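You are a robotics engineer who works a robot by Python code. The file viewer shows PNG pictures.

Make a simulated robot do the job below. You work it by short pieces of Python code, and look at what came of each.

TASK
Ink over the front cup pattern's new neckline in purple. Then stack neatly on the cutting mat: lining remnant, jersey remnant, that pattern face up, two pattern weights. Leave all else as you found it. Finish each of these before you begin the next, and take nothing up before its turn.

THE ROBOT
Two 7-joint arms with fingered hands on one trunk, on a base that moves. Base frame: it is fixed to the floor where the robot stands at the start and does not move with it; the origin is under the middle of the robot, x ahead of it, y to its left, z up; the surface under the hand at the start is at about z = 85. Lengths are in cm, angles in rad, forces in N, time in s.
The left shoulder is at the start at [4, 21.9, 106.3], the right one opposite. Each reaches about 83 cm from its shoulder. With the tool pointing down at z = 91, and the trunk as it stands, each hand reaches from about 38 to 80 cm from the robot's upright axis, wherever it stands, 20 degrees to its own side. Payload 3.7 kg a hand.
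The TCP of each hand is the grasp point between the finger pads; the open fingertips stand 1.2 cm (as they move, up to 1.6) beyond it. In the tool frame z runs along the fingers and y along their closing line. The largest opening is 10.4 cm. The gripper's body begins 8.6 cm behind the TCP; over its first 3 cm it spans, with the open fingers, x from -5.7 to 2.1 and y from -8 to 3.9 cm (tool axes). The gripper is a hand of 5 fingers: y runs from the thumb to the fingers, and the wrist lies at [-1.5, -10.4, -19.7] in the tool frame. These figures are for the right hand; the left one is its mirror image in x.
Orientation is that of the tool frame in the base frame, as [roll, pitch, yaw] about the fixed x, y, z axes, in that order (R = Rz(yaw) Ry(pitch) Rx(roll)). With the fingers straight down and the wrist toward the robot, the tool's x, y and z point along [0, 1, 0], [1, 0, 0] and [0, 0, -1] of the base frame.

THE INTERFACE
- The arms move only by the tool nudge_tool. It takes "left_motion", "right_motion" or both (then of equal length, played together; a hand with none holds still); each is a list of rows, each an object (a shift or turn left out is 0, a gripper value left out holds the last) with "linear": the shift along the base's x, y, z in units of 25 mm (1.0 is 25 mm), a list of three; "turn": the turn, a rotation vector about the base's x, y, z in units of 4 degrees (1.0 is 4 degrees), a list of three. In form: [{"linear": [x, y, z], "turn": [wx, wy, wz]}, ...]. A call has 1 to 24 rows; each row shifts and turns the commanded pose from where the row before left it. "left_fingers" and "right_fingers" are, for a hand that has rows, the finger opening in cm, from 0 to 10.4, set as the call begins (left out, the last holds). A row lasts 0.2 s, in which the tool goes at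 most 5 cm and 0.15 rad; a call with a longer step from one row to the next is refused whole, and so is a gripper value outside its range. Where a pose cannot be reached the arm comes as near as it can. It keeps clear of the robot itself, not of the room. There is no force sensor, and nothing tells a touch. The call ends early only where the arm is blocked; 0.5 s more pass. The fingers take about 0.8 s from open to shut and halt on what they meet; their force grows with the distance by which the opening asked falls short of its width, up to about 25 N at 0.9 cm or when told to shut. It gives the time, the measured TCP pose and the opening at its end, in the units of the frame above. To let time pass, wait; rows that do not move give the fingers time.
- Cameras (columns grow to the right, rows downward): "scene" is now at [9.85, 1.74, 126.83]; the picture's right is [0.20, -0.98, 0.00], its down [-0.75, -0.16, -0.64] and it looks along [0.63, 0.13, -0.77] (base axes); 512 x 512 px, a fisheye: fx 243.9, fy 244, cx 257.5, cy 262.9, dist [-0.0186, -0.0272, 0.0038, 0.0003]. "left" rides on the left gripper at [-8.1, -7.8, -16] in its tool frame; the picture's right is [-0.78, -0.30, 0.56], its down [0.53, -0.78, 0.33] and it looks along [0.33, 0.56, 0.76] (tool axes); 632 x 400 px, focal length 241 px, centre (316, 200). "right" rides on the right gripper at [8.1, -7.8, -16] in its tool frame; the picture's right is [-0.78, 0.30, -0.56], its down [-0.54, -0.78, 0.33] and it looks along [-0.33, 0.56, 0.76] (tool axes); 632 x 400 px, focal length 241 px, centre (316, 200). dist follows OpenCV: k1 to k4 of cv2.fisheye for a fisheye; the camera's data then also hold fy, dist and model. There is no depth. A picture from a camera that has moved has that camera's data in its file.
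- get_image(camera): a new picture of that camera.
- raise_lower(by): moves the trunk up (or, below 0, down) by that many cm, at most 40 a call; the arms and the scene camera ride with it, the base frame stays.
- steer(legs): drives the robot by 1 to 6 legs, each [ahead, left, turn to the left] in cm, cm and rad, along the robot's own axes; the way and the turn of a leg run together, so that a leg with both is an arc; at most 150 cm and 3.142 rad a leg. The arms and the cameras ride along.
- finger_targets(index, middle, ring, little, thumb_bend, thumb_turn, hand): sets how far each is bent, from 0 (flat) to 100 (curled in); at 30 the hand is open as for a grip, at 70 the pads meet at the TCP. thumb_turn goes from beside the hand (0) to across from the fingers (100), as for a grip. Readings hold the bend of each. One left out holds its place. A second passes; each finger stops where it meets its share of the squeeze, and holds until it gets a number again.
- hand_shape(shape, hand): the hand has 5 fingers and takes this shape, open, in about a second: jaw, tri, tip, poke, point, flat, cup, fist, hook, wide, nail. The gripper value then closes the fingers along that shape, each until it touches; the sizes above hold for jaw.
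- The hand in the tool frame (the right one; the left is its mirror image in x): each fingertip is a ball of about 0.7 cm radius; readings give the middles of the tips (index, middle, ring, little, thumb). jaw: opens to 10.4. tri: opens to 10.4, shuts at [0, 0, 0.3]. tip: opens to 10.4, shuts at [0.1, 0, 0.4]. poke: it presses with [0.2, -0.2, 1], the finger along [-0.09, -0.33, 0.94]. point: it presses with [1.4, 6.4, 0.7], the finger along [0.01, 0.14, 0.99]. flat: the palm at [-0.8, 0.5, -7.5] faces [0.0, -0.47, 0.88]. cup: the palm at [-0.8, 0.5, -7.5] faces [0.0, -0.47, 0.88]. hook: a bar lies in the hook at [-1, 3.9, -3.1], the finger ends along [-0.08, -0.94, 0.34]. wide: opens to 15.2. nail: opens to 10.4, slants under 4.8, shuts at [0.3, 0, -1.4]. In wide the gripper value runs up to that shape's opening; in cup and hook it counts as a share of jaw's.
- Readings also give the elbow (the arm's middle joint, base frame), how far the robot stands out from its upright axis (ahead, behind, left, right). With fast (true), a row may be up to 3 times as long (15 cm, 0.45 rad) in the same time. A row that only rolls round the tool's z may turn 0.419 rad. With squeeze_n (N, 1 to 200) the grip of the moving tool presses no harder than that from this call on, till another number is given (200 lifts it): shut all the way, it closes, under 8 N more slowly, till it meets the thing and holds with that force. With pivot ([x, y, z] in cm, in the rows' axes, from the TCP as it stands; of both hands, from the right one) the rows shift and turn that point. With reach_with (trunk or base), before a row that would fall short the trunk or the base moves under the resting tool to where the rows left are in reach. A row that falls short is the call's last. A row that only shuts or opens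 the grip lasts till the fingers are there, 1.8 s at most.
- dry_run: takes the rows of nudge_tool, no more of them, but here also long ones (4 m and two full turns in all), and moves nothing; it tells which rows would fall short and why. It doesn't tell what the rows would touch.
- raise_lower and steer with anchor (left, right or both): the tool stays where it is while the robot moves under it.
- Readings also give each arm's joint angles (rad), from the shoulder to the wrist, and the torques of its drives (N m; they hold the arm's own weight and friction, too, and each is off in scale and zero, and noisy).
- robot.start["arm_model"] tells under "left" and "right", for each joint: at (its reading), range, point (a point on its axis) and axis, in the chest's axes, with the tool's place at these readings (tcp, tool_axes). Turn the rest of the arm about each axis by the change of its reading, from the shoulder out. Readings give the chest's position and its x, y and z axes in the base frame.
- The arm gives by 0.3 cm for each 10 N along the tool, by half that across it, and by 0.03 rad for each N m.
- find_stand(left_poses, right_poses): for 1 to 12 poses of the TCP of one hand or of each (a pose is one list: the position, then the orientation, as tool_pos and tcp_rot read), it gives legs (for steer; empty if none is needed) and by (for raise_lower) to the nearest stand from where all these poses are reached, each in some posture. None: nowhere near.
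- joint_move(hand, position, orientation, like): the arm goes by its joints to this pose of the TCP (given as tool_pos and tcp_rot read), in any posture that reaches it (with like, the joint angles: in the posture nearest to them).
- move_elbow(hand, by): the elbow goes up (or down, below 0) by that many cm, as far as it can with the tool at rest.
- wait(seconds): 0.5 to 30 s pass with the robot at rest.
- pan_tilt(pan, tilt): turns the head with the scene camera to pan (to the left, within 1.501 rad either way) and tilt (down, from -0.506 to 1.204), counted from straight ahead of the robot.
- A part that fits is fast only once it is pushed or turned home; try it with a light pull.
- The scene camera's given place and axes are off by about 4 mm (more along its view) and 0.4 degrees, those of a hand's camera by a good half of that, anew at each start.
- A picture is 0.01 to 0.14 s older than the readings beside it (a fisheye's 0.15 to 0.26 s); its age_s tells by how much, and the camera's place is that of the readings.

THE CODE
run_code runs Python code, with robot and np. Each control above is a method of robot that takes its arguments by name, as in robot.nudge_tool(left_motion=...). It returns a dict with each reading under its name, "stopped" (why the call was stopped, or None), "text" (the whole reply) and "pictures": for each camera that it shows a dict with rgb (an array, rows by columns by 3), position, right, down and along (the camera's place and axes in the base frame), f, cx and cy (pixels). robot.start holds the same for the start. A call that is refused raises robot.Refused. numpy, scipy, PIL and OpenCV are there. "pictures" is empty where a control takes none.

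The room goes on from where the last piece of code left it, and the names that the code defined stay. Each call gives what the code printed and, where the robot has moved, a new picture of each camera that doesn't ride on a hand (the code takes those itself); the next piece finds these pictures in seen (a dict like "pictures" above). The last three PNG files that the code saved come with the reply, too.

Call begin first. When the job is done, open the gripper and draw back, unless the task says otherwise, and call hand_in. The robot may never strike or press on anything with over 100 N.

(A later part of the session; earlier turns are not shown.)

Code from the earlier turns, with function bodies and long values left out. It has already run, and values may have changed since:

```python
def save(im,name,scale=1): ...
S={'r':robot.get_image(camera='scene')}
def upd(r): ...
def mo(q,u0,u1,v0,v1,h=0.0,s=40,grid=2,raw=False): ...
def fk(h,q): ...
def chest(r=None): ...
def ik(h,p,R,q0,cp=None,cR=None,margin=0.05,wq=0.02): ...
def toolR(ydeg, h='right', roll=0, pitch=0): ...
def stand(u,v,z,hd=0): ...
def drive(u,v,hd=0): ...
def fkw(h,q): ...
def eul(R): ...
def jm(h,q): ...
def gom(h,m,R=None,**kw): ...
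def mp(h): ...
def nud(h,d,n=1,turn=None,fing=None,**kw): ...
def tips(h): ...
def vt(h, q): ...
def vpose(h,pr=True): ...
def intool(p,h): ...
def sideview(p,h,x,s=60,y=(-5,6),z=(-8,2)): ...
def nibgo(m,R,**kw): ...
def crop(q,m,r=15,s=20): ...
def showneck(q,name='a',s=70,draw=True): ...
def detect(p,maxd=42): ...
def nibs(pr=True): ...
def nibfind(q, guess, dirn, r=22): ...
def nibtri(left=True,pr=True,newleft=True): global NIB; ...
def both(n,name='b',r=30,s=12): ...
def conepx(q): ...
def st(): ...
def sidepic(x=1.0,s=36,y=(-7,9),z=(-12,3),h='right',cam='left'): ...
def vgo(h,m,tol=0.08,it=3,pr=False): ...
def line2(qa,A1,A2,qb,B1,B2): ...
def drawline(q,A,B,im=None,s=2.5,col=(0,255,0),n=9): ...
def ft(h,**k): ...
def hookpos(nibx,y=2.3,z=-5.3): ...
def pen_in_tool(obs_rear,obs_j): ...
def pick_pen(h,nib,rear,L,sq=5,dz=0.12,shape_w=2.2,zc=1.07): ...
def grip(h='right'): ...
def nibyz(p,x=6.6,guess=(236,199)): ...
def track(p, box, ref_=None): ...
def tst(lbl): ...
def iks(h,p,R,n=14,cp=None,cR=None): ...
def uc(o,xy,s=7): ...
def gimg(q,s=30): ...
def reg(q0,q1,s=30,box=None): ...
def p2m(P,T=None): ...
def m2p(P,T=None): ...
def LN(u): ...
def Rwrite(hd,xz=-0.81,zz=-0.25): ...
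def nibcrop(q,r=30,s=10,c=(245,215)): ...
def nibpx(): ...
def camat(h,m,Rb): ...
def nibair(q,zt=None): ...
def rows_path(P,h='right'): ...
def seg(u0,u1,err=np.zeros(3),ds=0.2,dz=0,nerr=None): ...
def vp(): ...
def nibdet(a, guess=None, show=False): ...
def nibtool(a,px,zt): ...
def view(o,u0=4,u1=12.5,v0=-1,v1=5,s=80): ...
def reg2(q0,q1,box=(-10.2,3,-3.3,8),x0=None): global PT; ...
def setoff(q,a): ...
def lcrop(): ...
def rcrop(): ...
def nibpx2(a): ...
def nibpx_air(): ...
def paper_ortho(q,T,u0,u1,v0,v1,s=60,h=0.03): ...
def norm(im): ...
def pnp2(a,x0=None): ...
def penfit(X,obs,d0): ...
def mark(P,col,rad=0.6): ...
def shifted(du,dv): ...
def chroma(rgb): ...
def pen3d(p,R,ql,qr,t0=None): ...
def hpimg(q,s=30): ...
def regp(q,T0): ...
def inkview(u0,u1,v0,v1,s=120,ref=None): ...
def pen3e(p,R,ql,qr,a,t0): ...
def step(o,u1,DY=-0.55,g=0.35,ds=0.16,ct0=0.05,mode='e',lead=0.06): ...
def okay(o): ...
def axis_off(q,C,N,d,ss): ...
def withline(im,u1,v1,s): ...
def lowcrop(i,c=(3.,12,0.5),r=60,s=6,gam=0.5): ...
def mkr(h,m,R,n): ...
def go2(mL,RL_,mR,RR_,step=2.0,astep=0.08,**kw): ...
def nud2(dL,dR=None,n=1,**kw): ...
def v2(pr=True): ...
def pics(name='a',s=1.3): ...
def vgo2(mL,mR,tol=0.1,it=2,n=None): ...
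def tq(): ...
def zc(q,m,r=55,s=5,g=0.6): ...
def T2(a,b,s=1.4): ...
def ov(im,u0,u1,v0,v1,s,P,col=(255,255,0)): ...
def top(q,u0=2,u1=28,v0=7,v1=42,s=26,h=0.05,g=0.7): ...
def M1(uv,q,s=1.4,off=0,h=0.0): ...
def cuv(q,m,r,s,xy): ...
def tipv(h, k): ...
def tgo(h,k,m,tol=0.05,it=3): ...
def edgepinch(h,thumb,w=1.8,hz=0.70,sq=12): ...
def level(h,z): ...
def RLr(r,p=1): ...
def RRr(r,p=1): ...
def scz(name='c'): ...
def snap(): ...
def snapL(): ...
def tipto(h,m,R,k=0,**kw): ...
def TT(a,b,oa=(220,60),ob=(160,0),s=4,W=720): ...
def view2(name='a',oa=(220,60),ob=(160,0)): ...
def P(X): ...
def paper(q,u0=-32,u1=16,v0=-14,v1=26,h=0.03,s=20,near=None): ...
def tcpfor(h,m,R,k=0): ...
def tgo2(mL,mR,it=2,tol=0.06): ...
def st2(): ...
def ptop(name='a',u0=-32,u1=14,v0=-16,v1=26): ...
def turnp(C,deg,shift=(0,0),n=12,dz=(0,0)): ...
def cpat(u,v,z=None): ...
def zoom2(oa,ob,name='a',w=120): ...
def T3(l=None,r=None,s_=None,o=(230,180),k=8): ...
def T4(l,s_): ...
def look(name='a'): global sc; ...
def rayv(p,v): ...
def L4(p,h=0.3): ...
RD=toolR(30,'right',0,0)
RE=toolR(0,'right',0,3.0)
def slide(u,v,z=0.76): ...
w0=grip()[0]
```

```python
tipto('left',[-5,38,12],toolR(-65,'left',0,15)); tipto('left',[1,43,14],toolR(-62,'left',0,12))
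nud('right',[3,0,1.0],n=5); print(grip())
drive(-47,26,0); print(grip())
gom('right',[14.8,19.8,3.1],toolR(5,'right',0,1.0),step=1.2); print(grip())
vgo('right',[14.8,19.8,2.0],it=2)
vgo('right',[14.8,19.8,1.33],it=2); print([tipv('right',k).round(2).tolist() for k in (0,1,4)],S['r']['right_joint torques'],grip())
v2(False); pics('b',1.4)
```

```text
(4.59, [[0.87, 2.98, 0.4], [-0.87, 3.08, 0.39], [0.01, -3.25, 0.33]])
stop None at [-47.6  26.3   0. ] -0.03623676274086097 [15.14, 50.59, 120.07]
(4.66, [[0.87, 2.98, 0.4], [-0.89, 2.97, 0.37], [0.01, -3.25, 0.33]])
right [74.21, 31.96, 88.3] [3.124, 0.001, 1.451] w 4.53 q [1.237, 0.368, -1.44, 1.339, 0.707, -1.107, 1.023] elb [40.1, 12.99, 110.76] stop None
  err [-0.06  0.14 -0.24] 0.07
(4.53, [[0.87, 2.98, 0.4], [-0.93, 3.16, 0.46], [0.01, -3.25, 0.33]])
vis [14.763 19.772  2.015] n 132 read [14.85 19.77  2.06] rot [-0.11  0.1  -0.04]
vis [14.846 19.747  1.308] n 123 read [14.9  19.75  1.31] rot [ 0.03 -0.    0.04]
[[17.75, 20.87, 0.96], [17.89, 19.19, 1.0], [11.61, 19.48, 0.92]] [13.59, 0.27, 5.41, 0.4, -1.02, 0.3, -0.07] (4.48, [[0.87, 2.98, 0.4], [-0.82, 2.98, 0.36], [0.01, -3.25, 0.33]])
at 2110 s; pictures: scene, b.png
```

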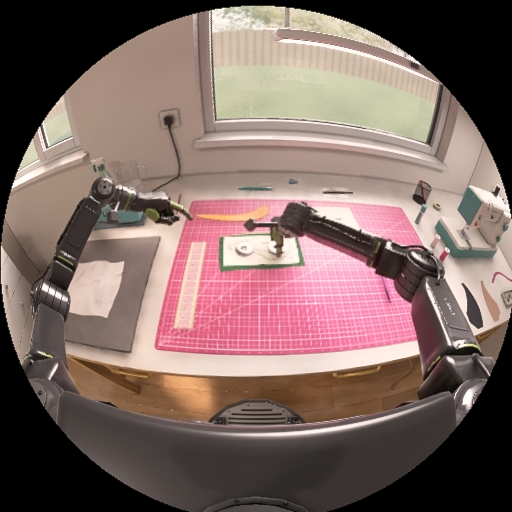

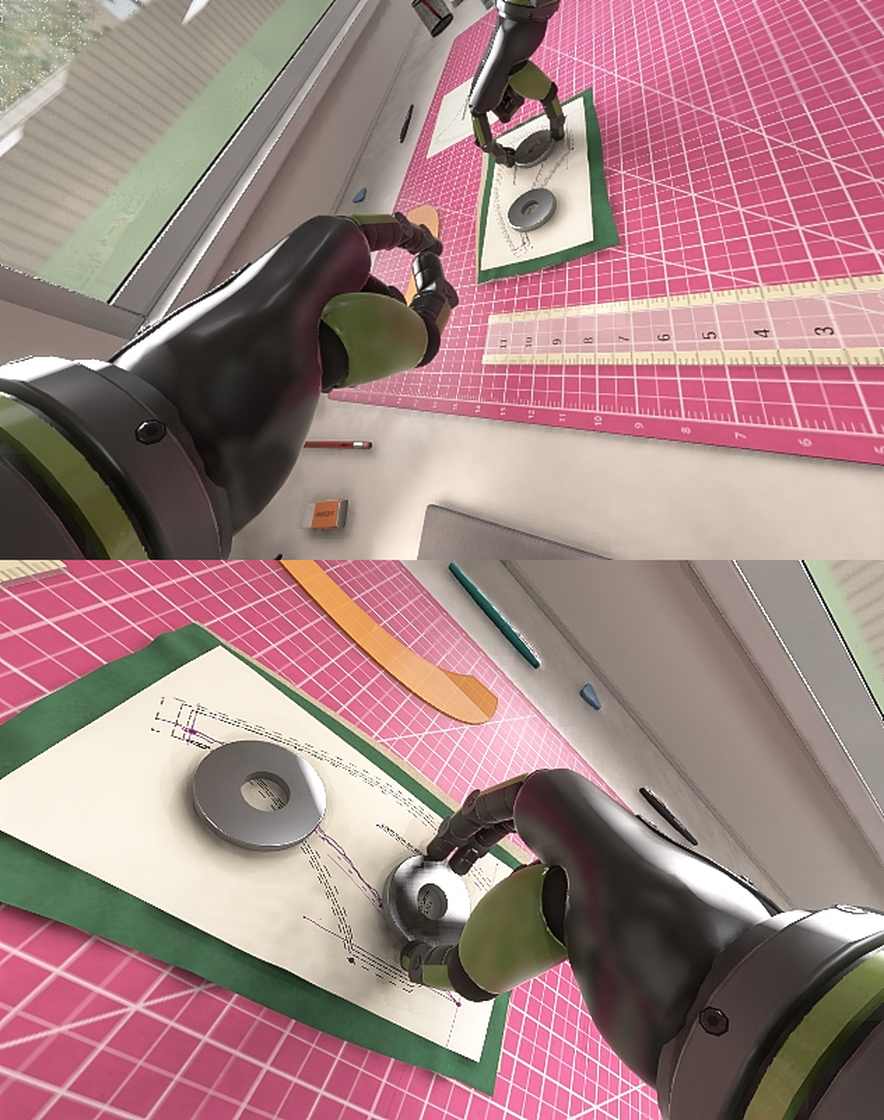

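```python
nud('right',[0,0,0],n=5,fing=5.4,squeeze_n=6); print(grip())
nud('right',[0,0,0.15],n=4,fing=6.2); print(grip())
nud('right',[0,0,1.5],n=5); nud('right',[0,0,6],n=4)
gom('right',[15,11,12],toolR(25,'right',0,5))
v2(False); pics('b',1.4)
save(np.hstack([top(S['qright'],h=0.3,g=1),top(S['qleft'],h=0.3,g=1)]),'a',1)
```

```text
(5.45, [[0.92, 3.36, 0.37], [-0.79, 3.51, 0.43], [-0.04, -3.51, 0.3]])
(6.2, [[0.89, 3.79, 0.33], [-0.85, 3.87, 0.42], [0.02, -3.83, 0.28]])
right [72.4, 23.33, 97.36] [3.05, -0.003, 1.802] w 6.18 q [1.312, 0.688, -1.306, 1.494, 1.096, -0.958, 0.407] elb [34.62, 5.35, 114.19] stop None
  err [-0.26  0.16 -0.08] 0.31
at 2117 s; pictures: scene, b.png, a.png
```

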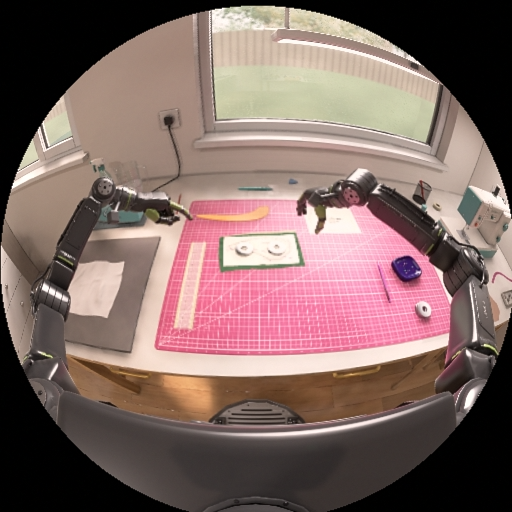

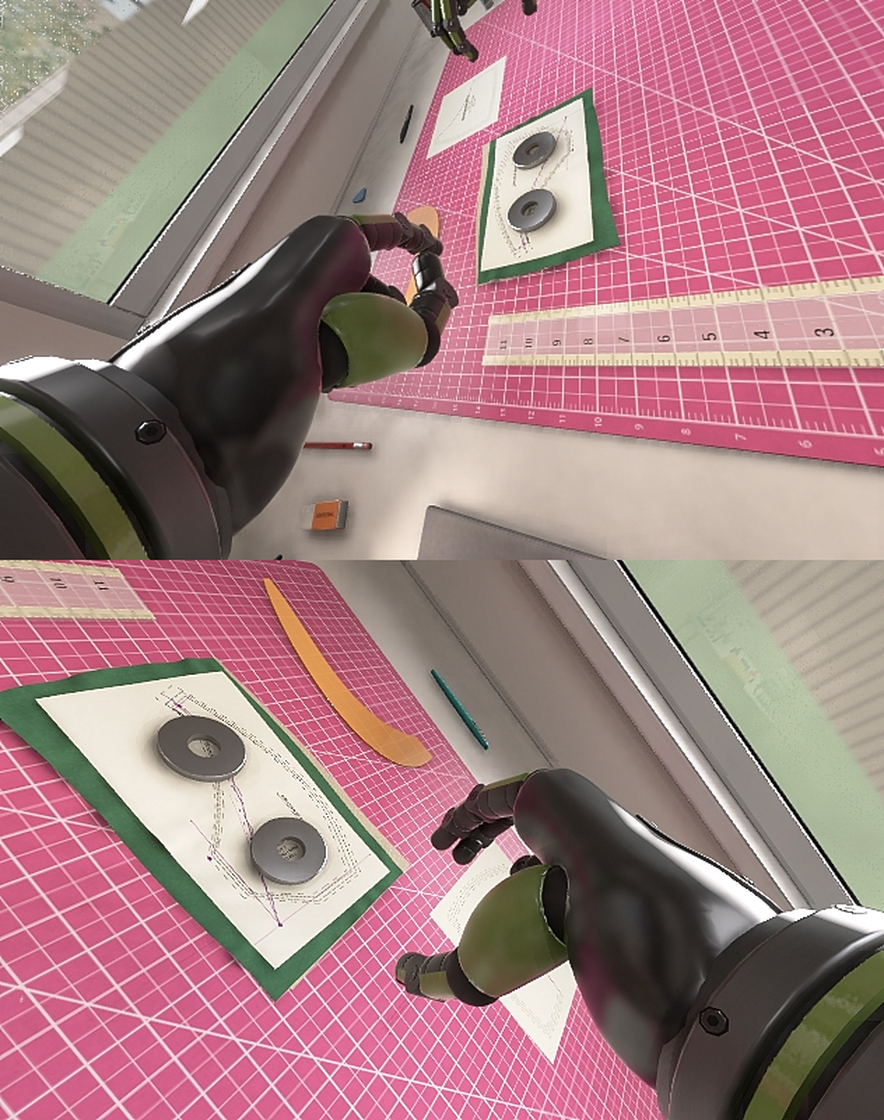

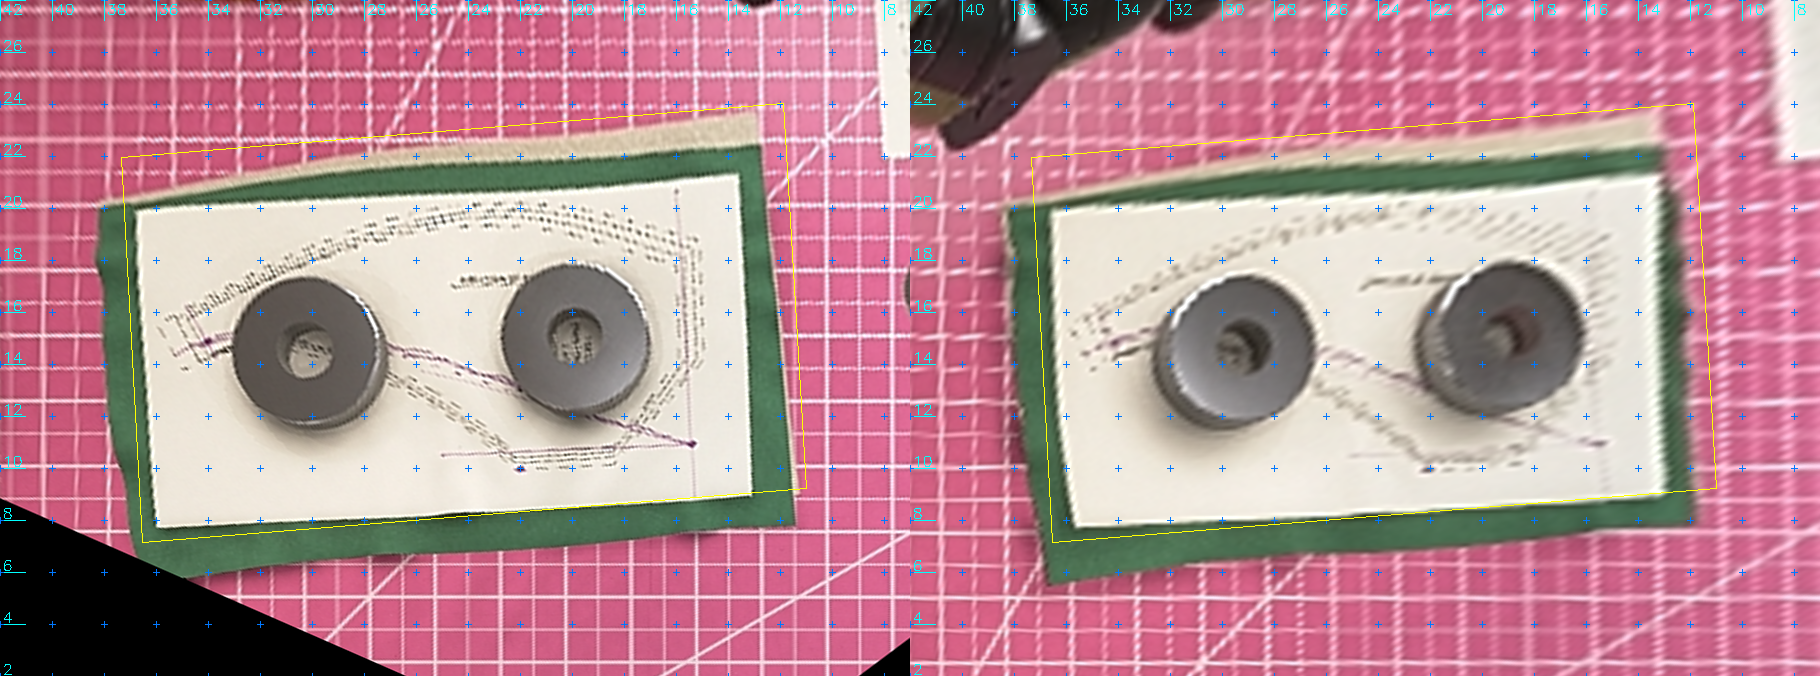

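```python
nud2([-4,2,10],[-6,-8,12],n=6)
drive(-66,10,0)
upd(robot.hand_shape(shape='jaw',hand='right')); upd(robot.hand_shape(shape='jaw',hand='left'))
go2([-24,44,20],toolR(-15,'left',0,10),[-24,-26,20],toolR(15,'right',0,10),step=2.5,left_fingers=10.4,right_fingers=10.4,squeeze_n=200)
upd(robot.wait(seconds=2))
sc=robot.get_image(camera='scene')['pictures']['scene']; s0=robot.start['pictures']['scene']
A=np.array(mo(s0,-28,52,-85,75,0.0,s=9,raw=True)); B=np.array(mo(sc,-28,52,-85,75,0.0,s=9,raw=True))
save(np.vstack([A,B]),'a',1)
print(S['r']['left_grip_width'],S['r']['right_grip_width'])
```

```text
stop None at [-66.    9.9   0. ] -0.26541988079319045 [-6.84, 38.57, 120.41]
10.19 9.63
at 2129 s; pictures: scene, a.png
```

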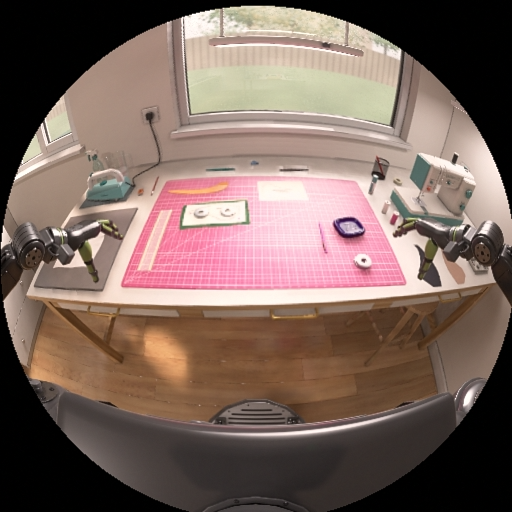

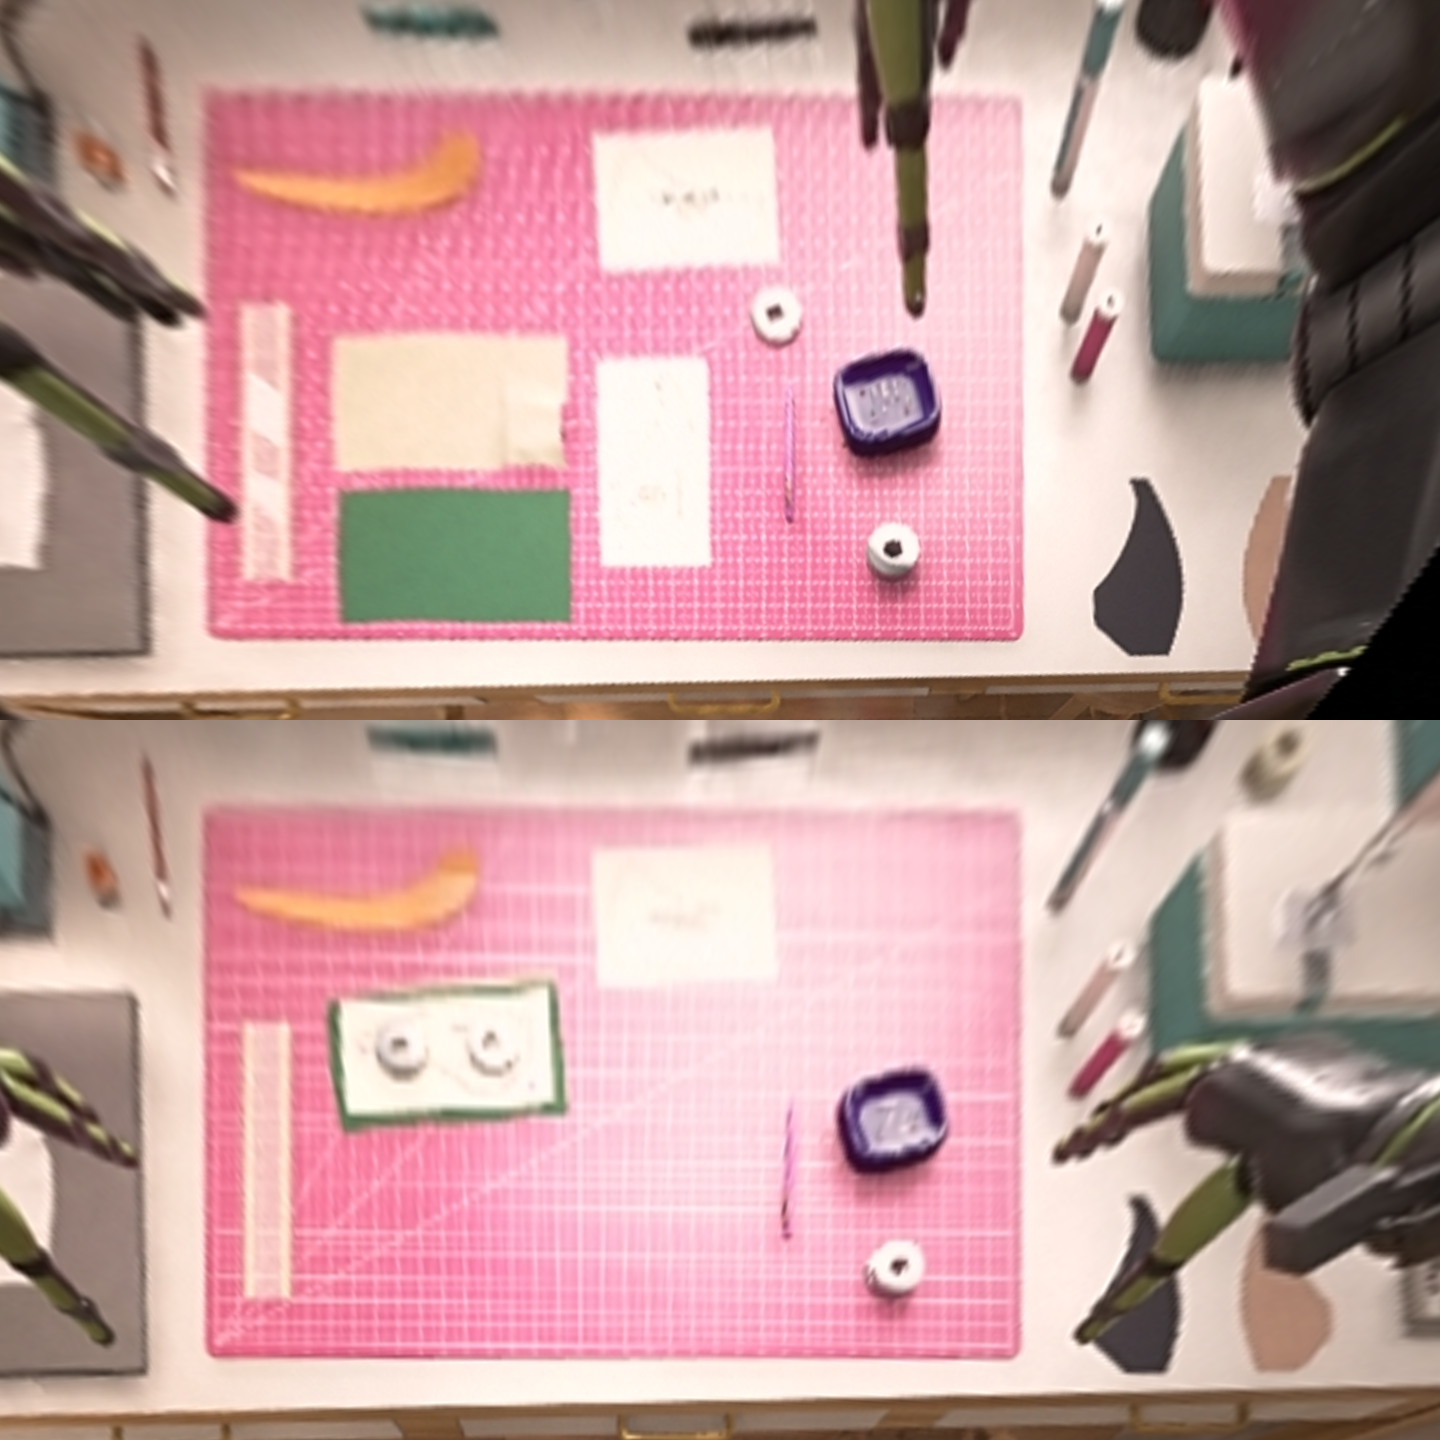

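Request:
hand_in()

```text
Handed in.
```

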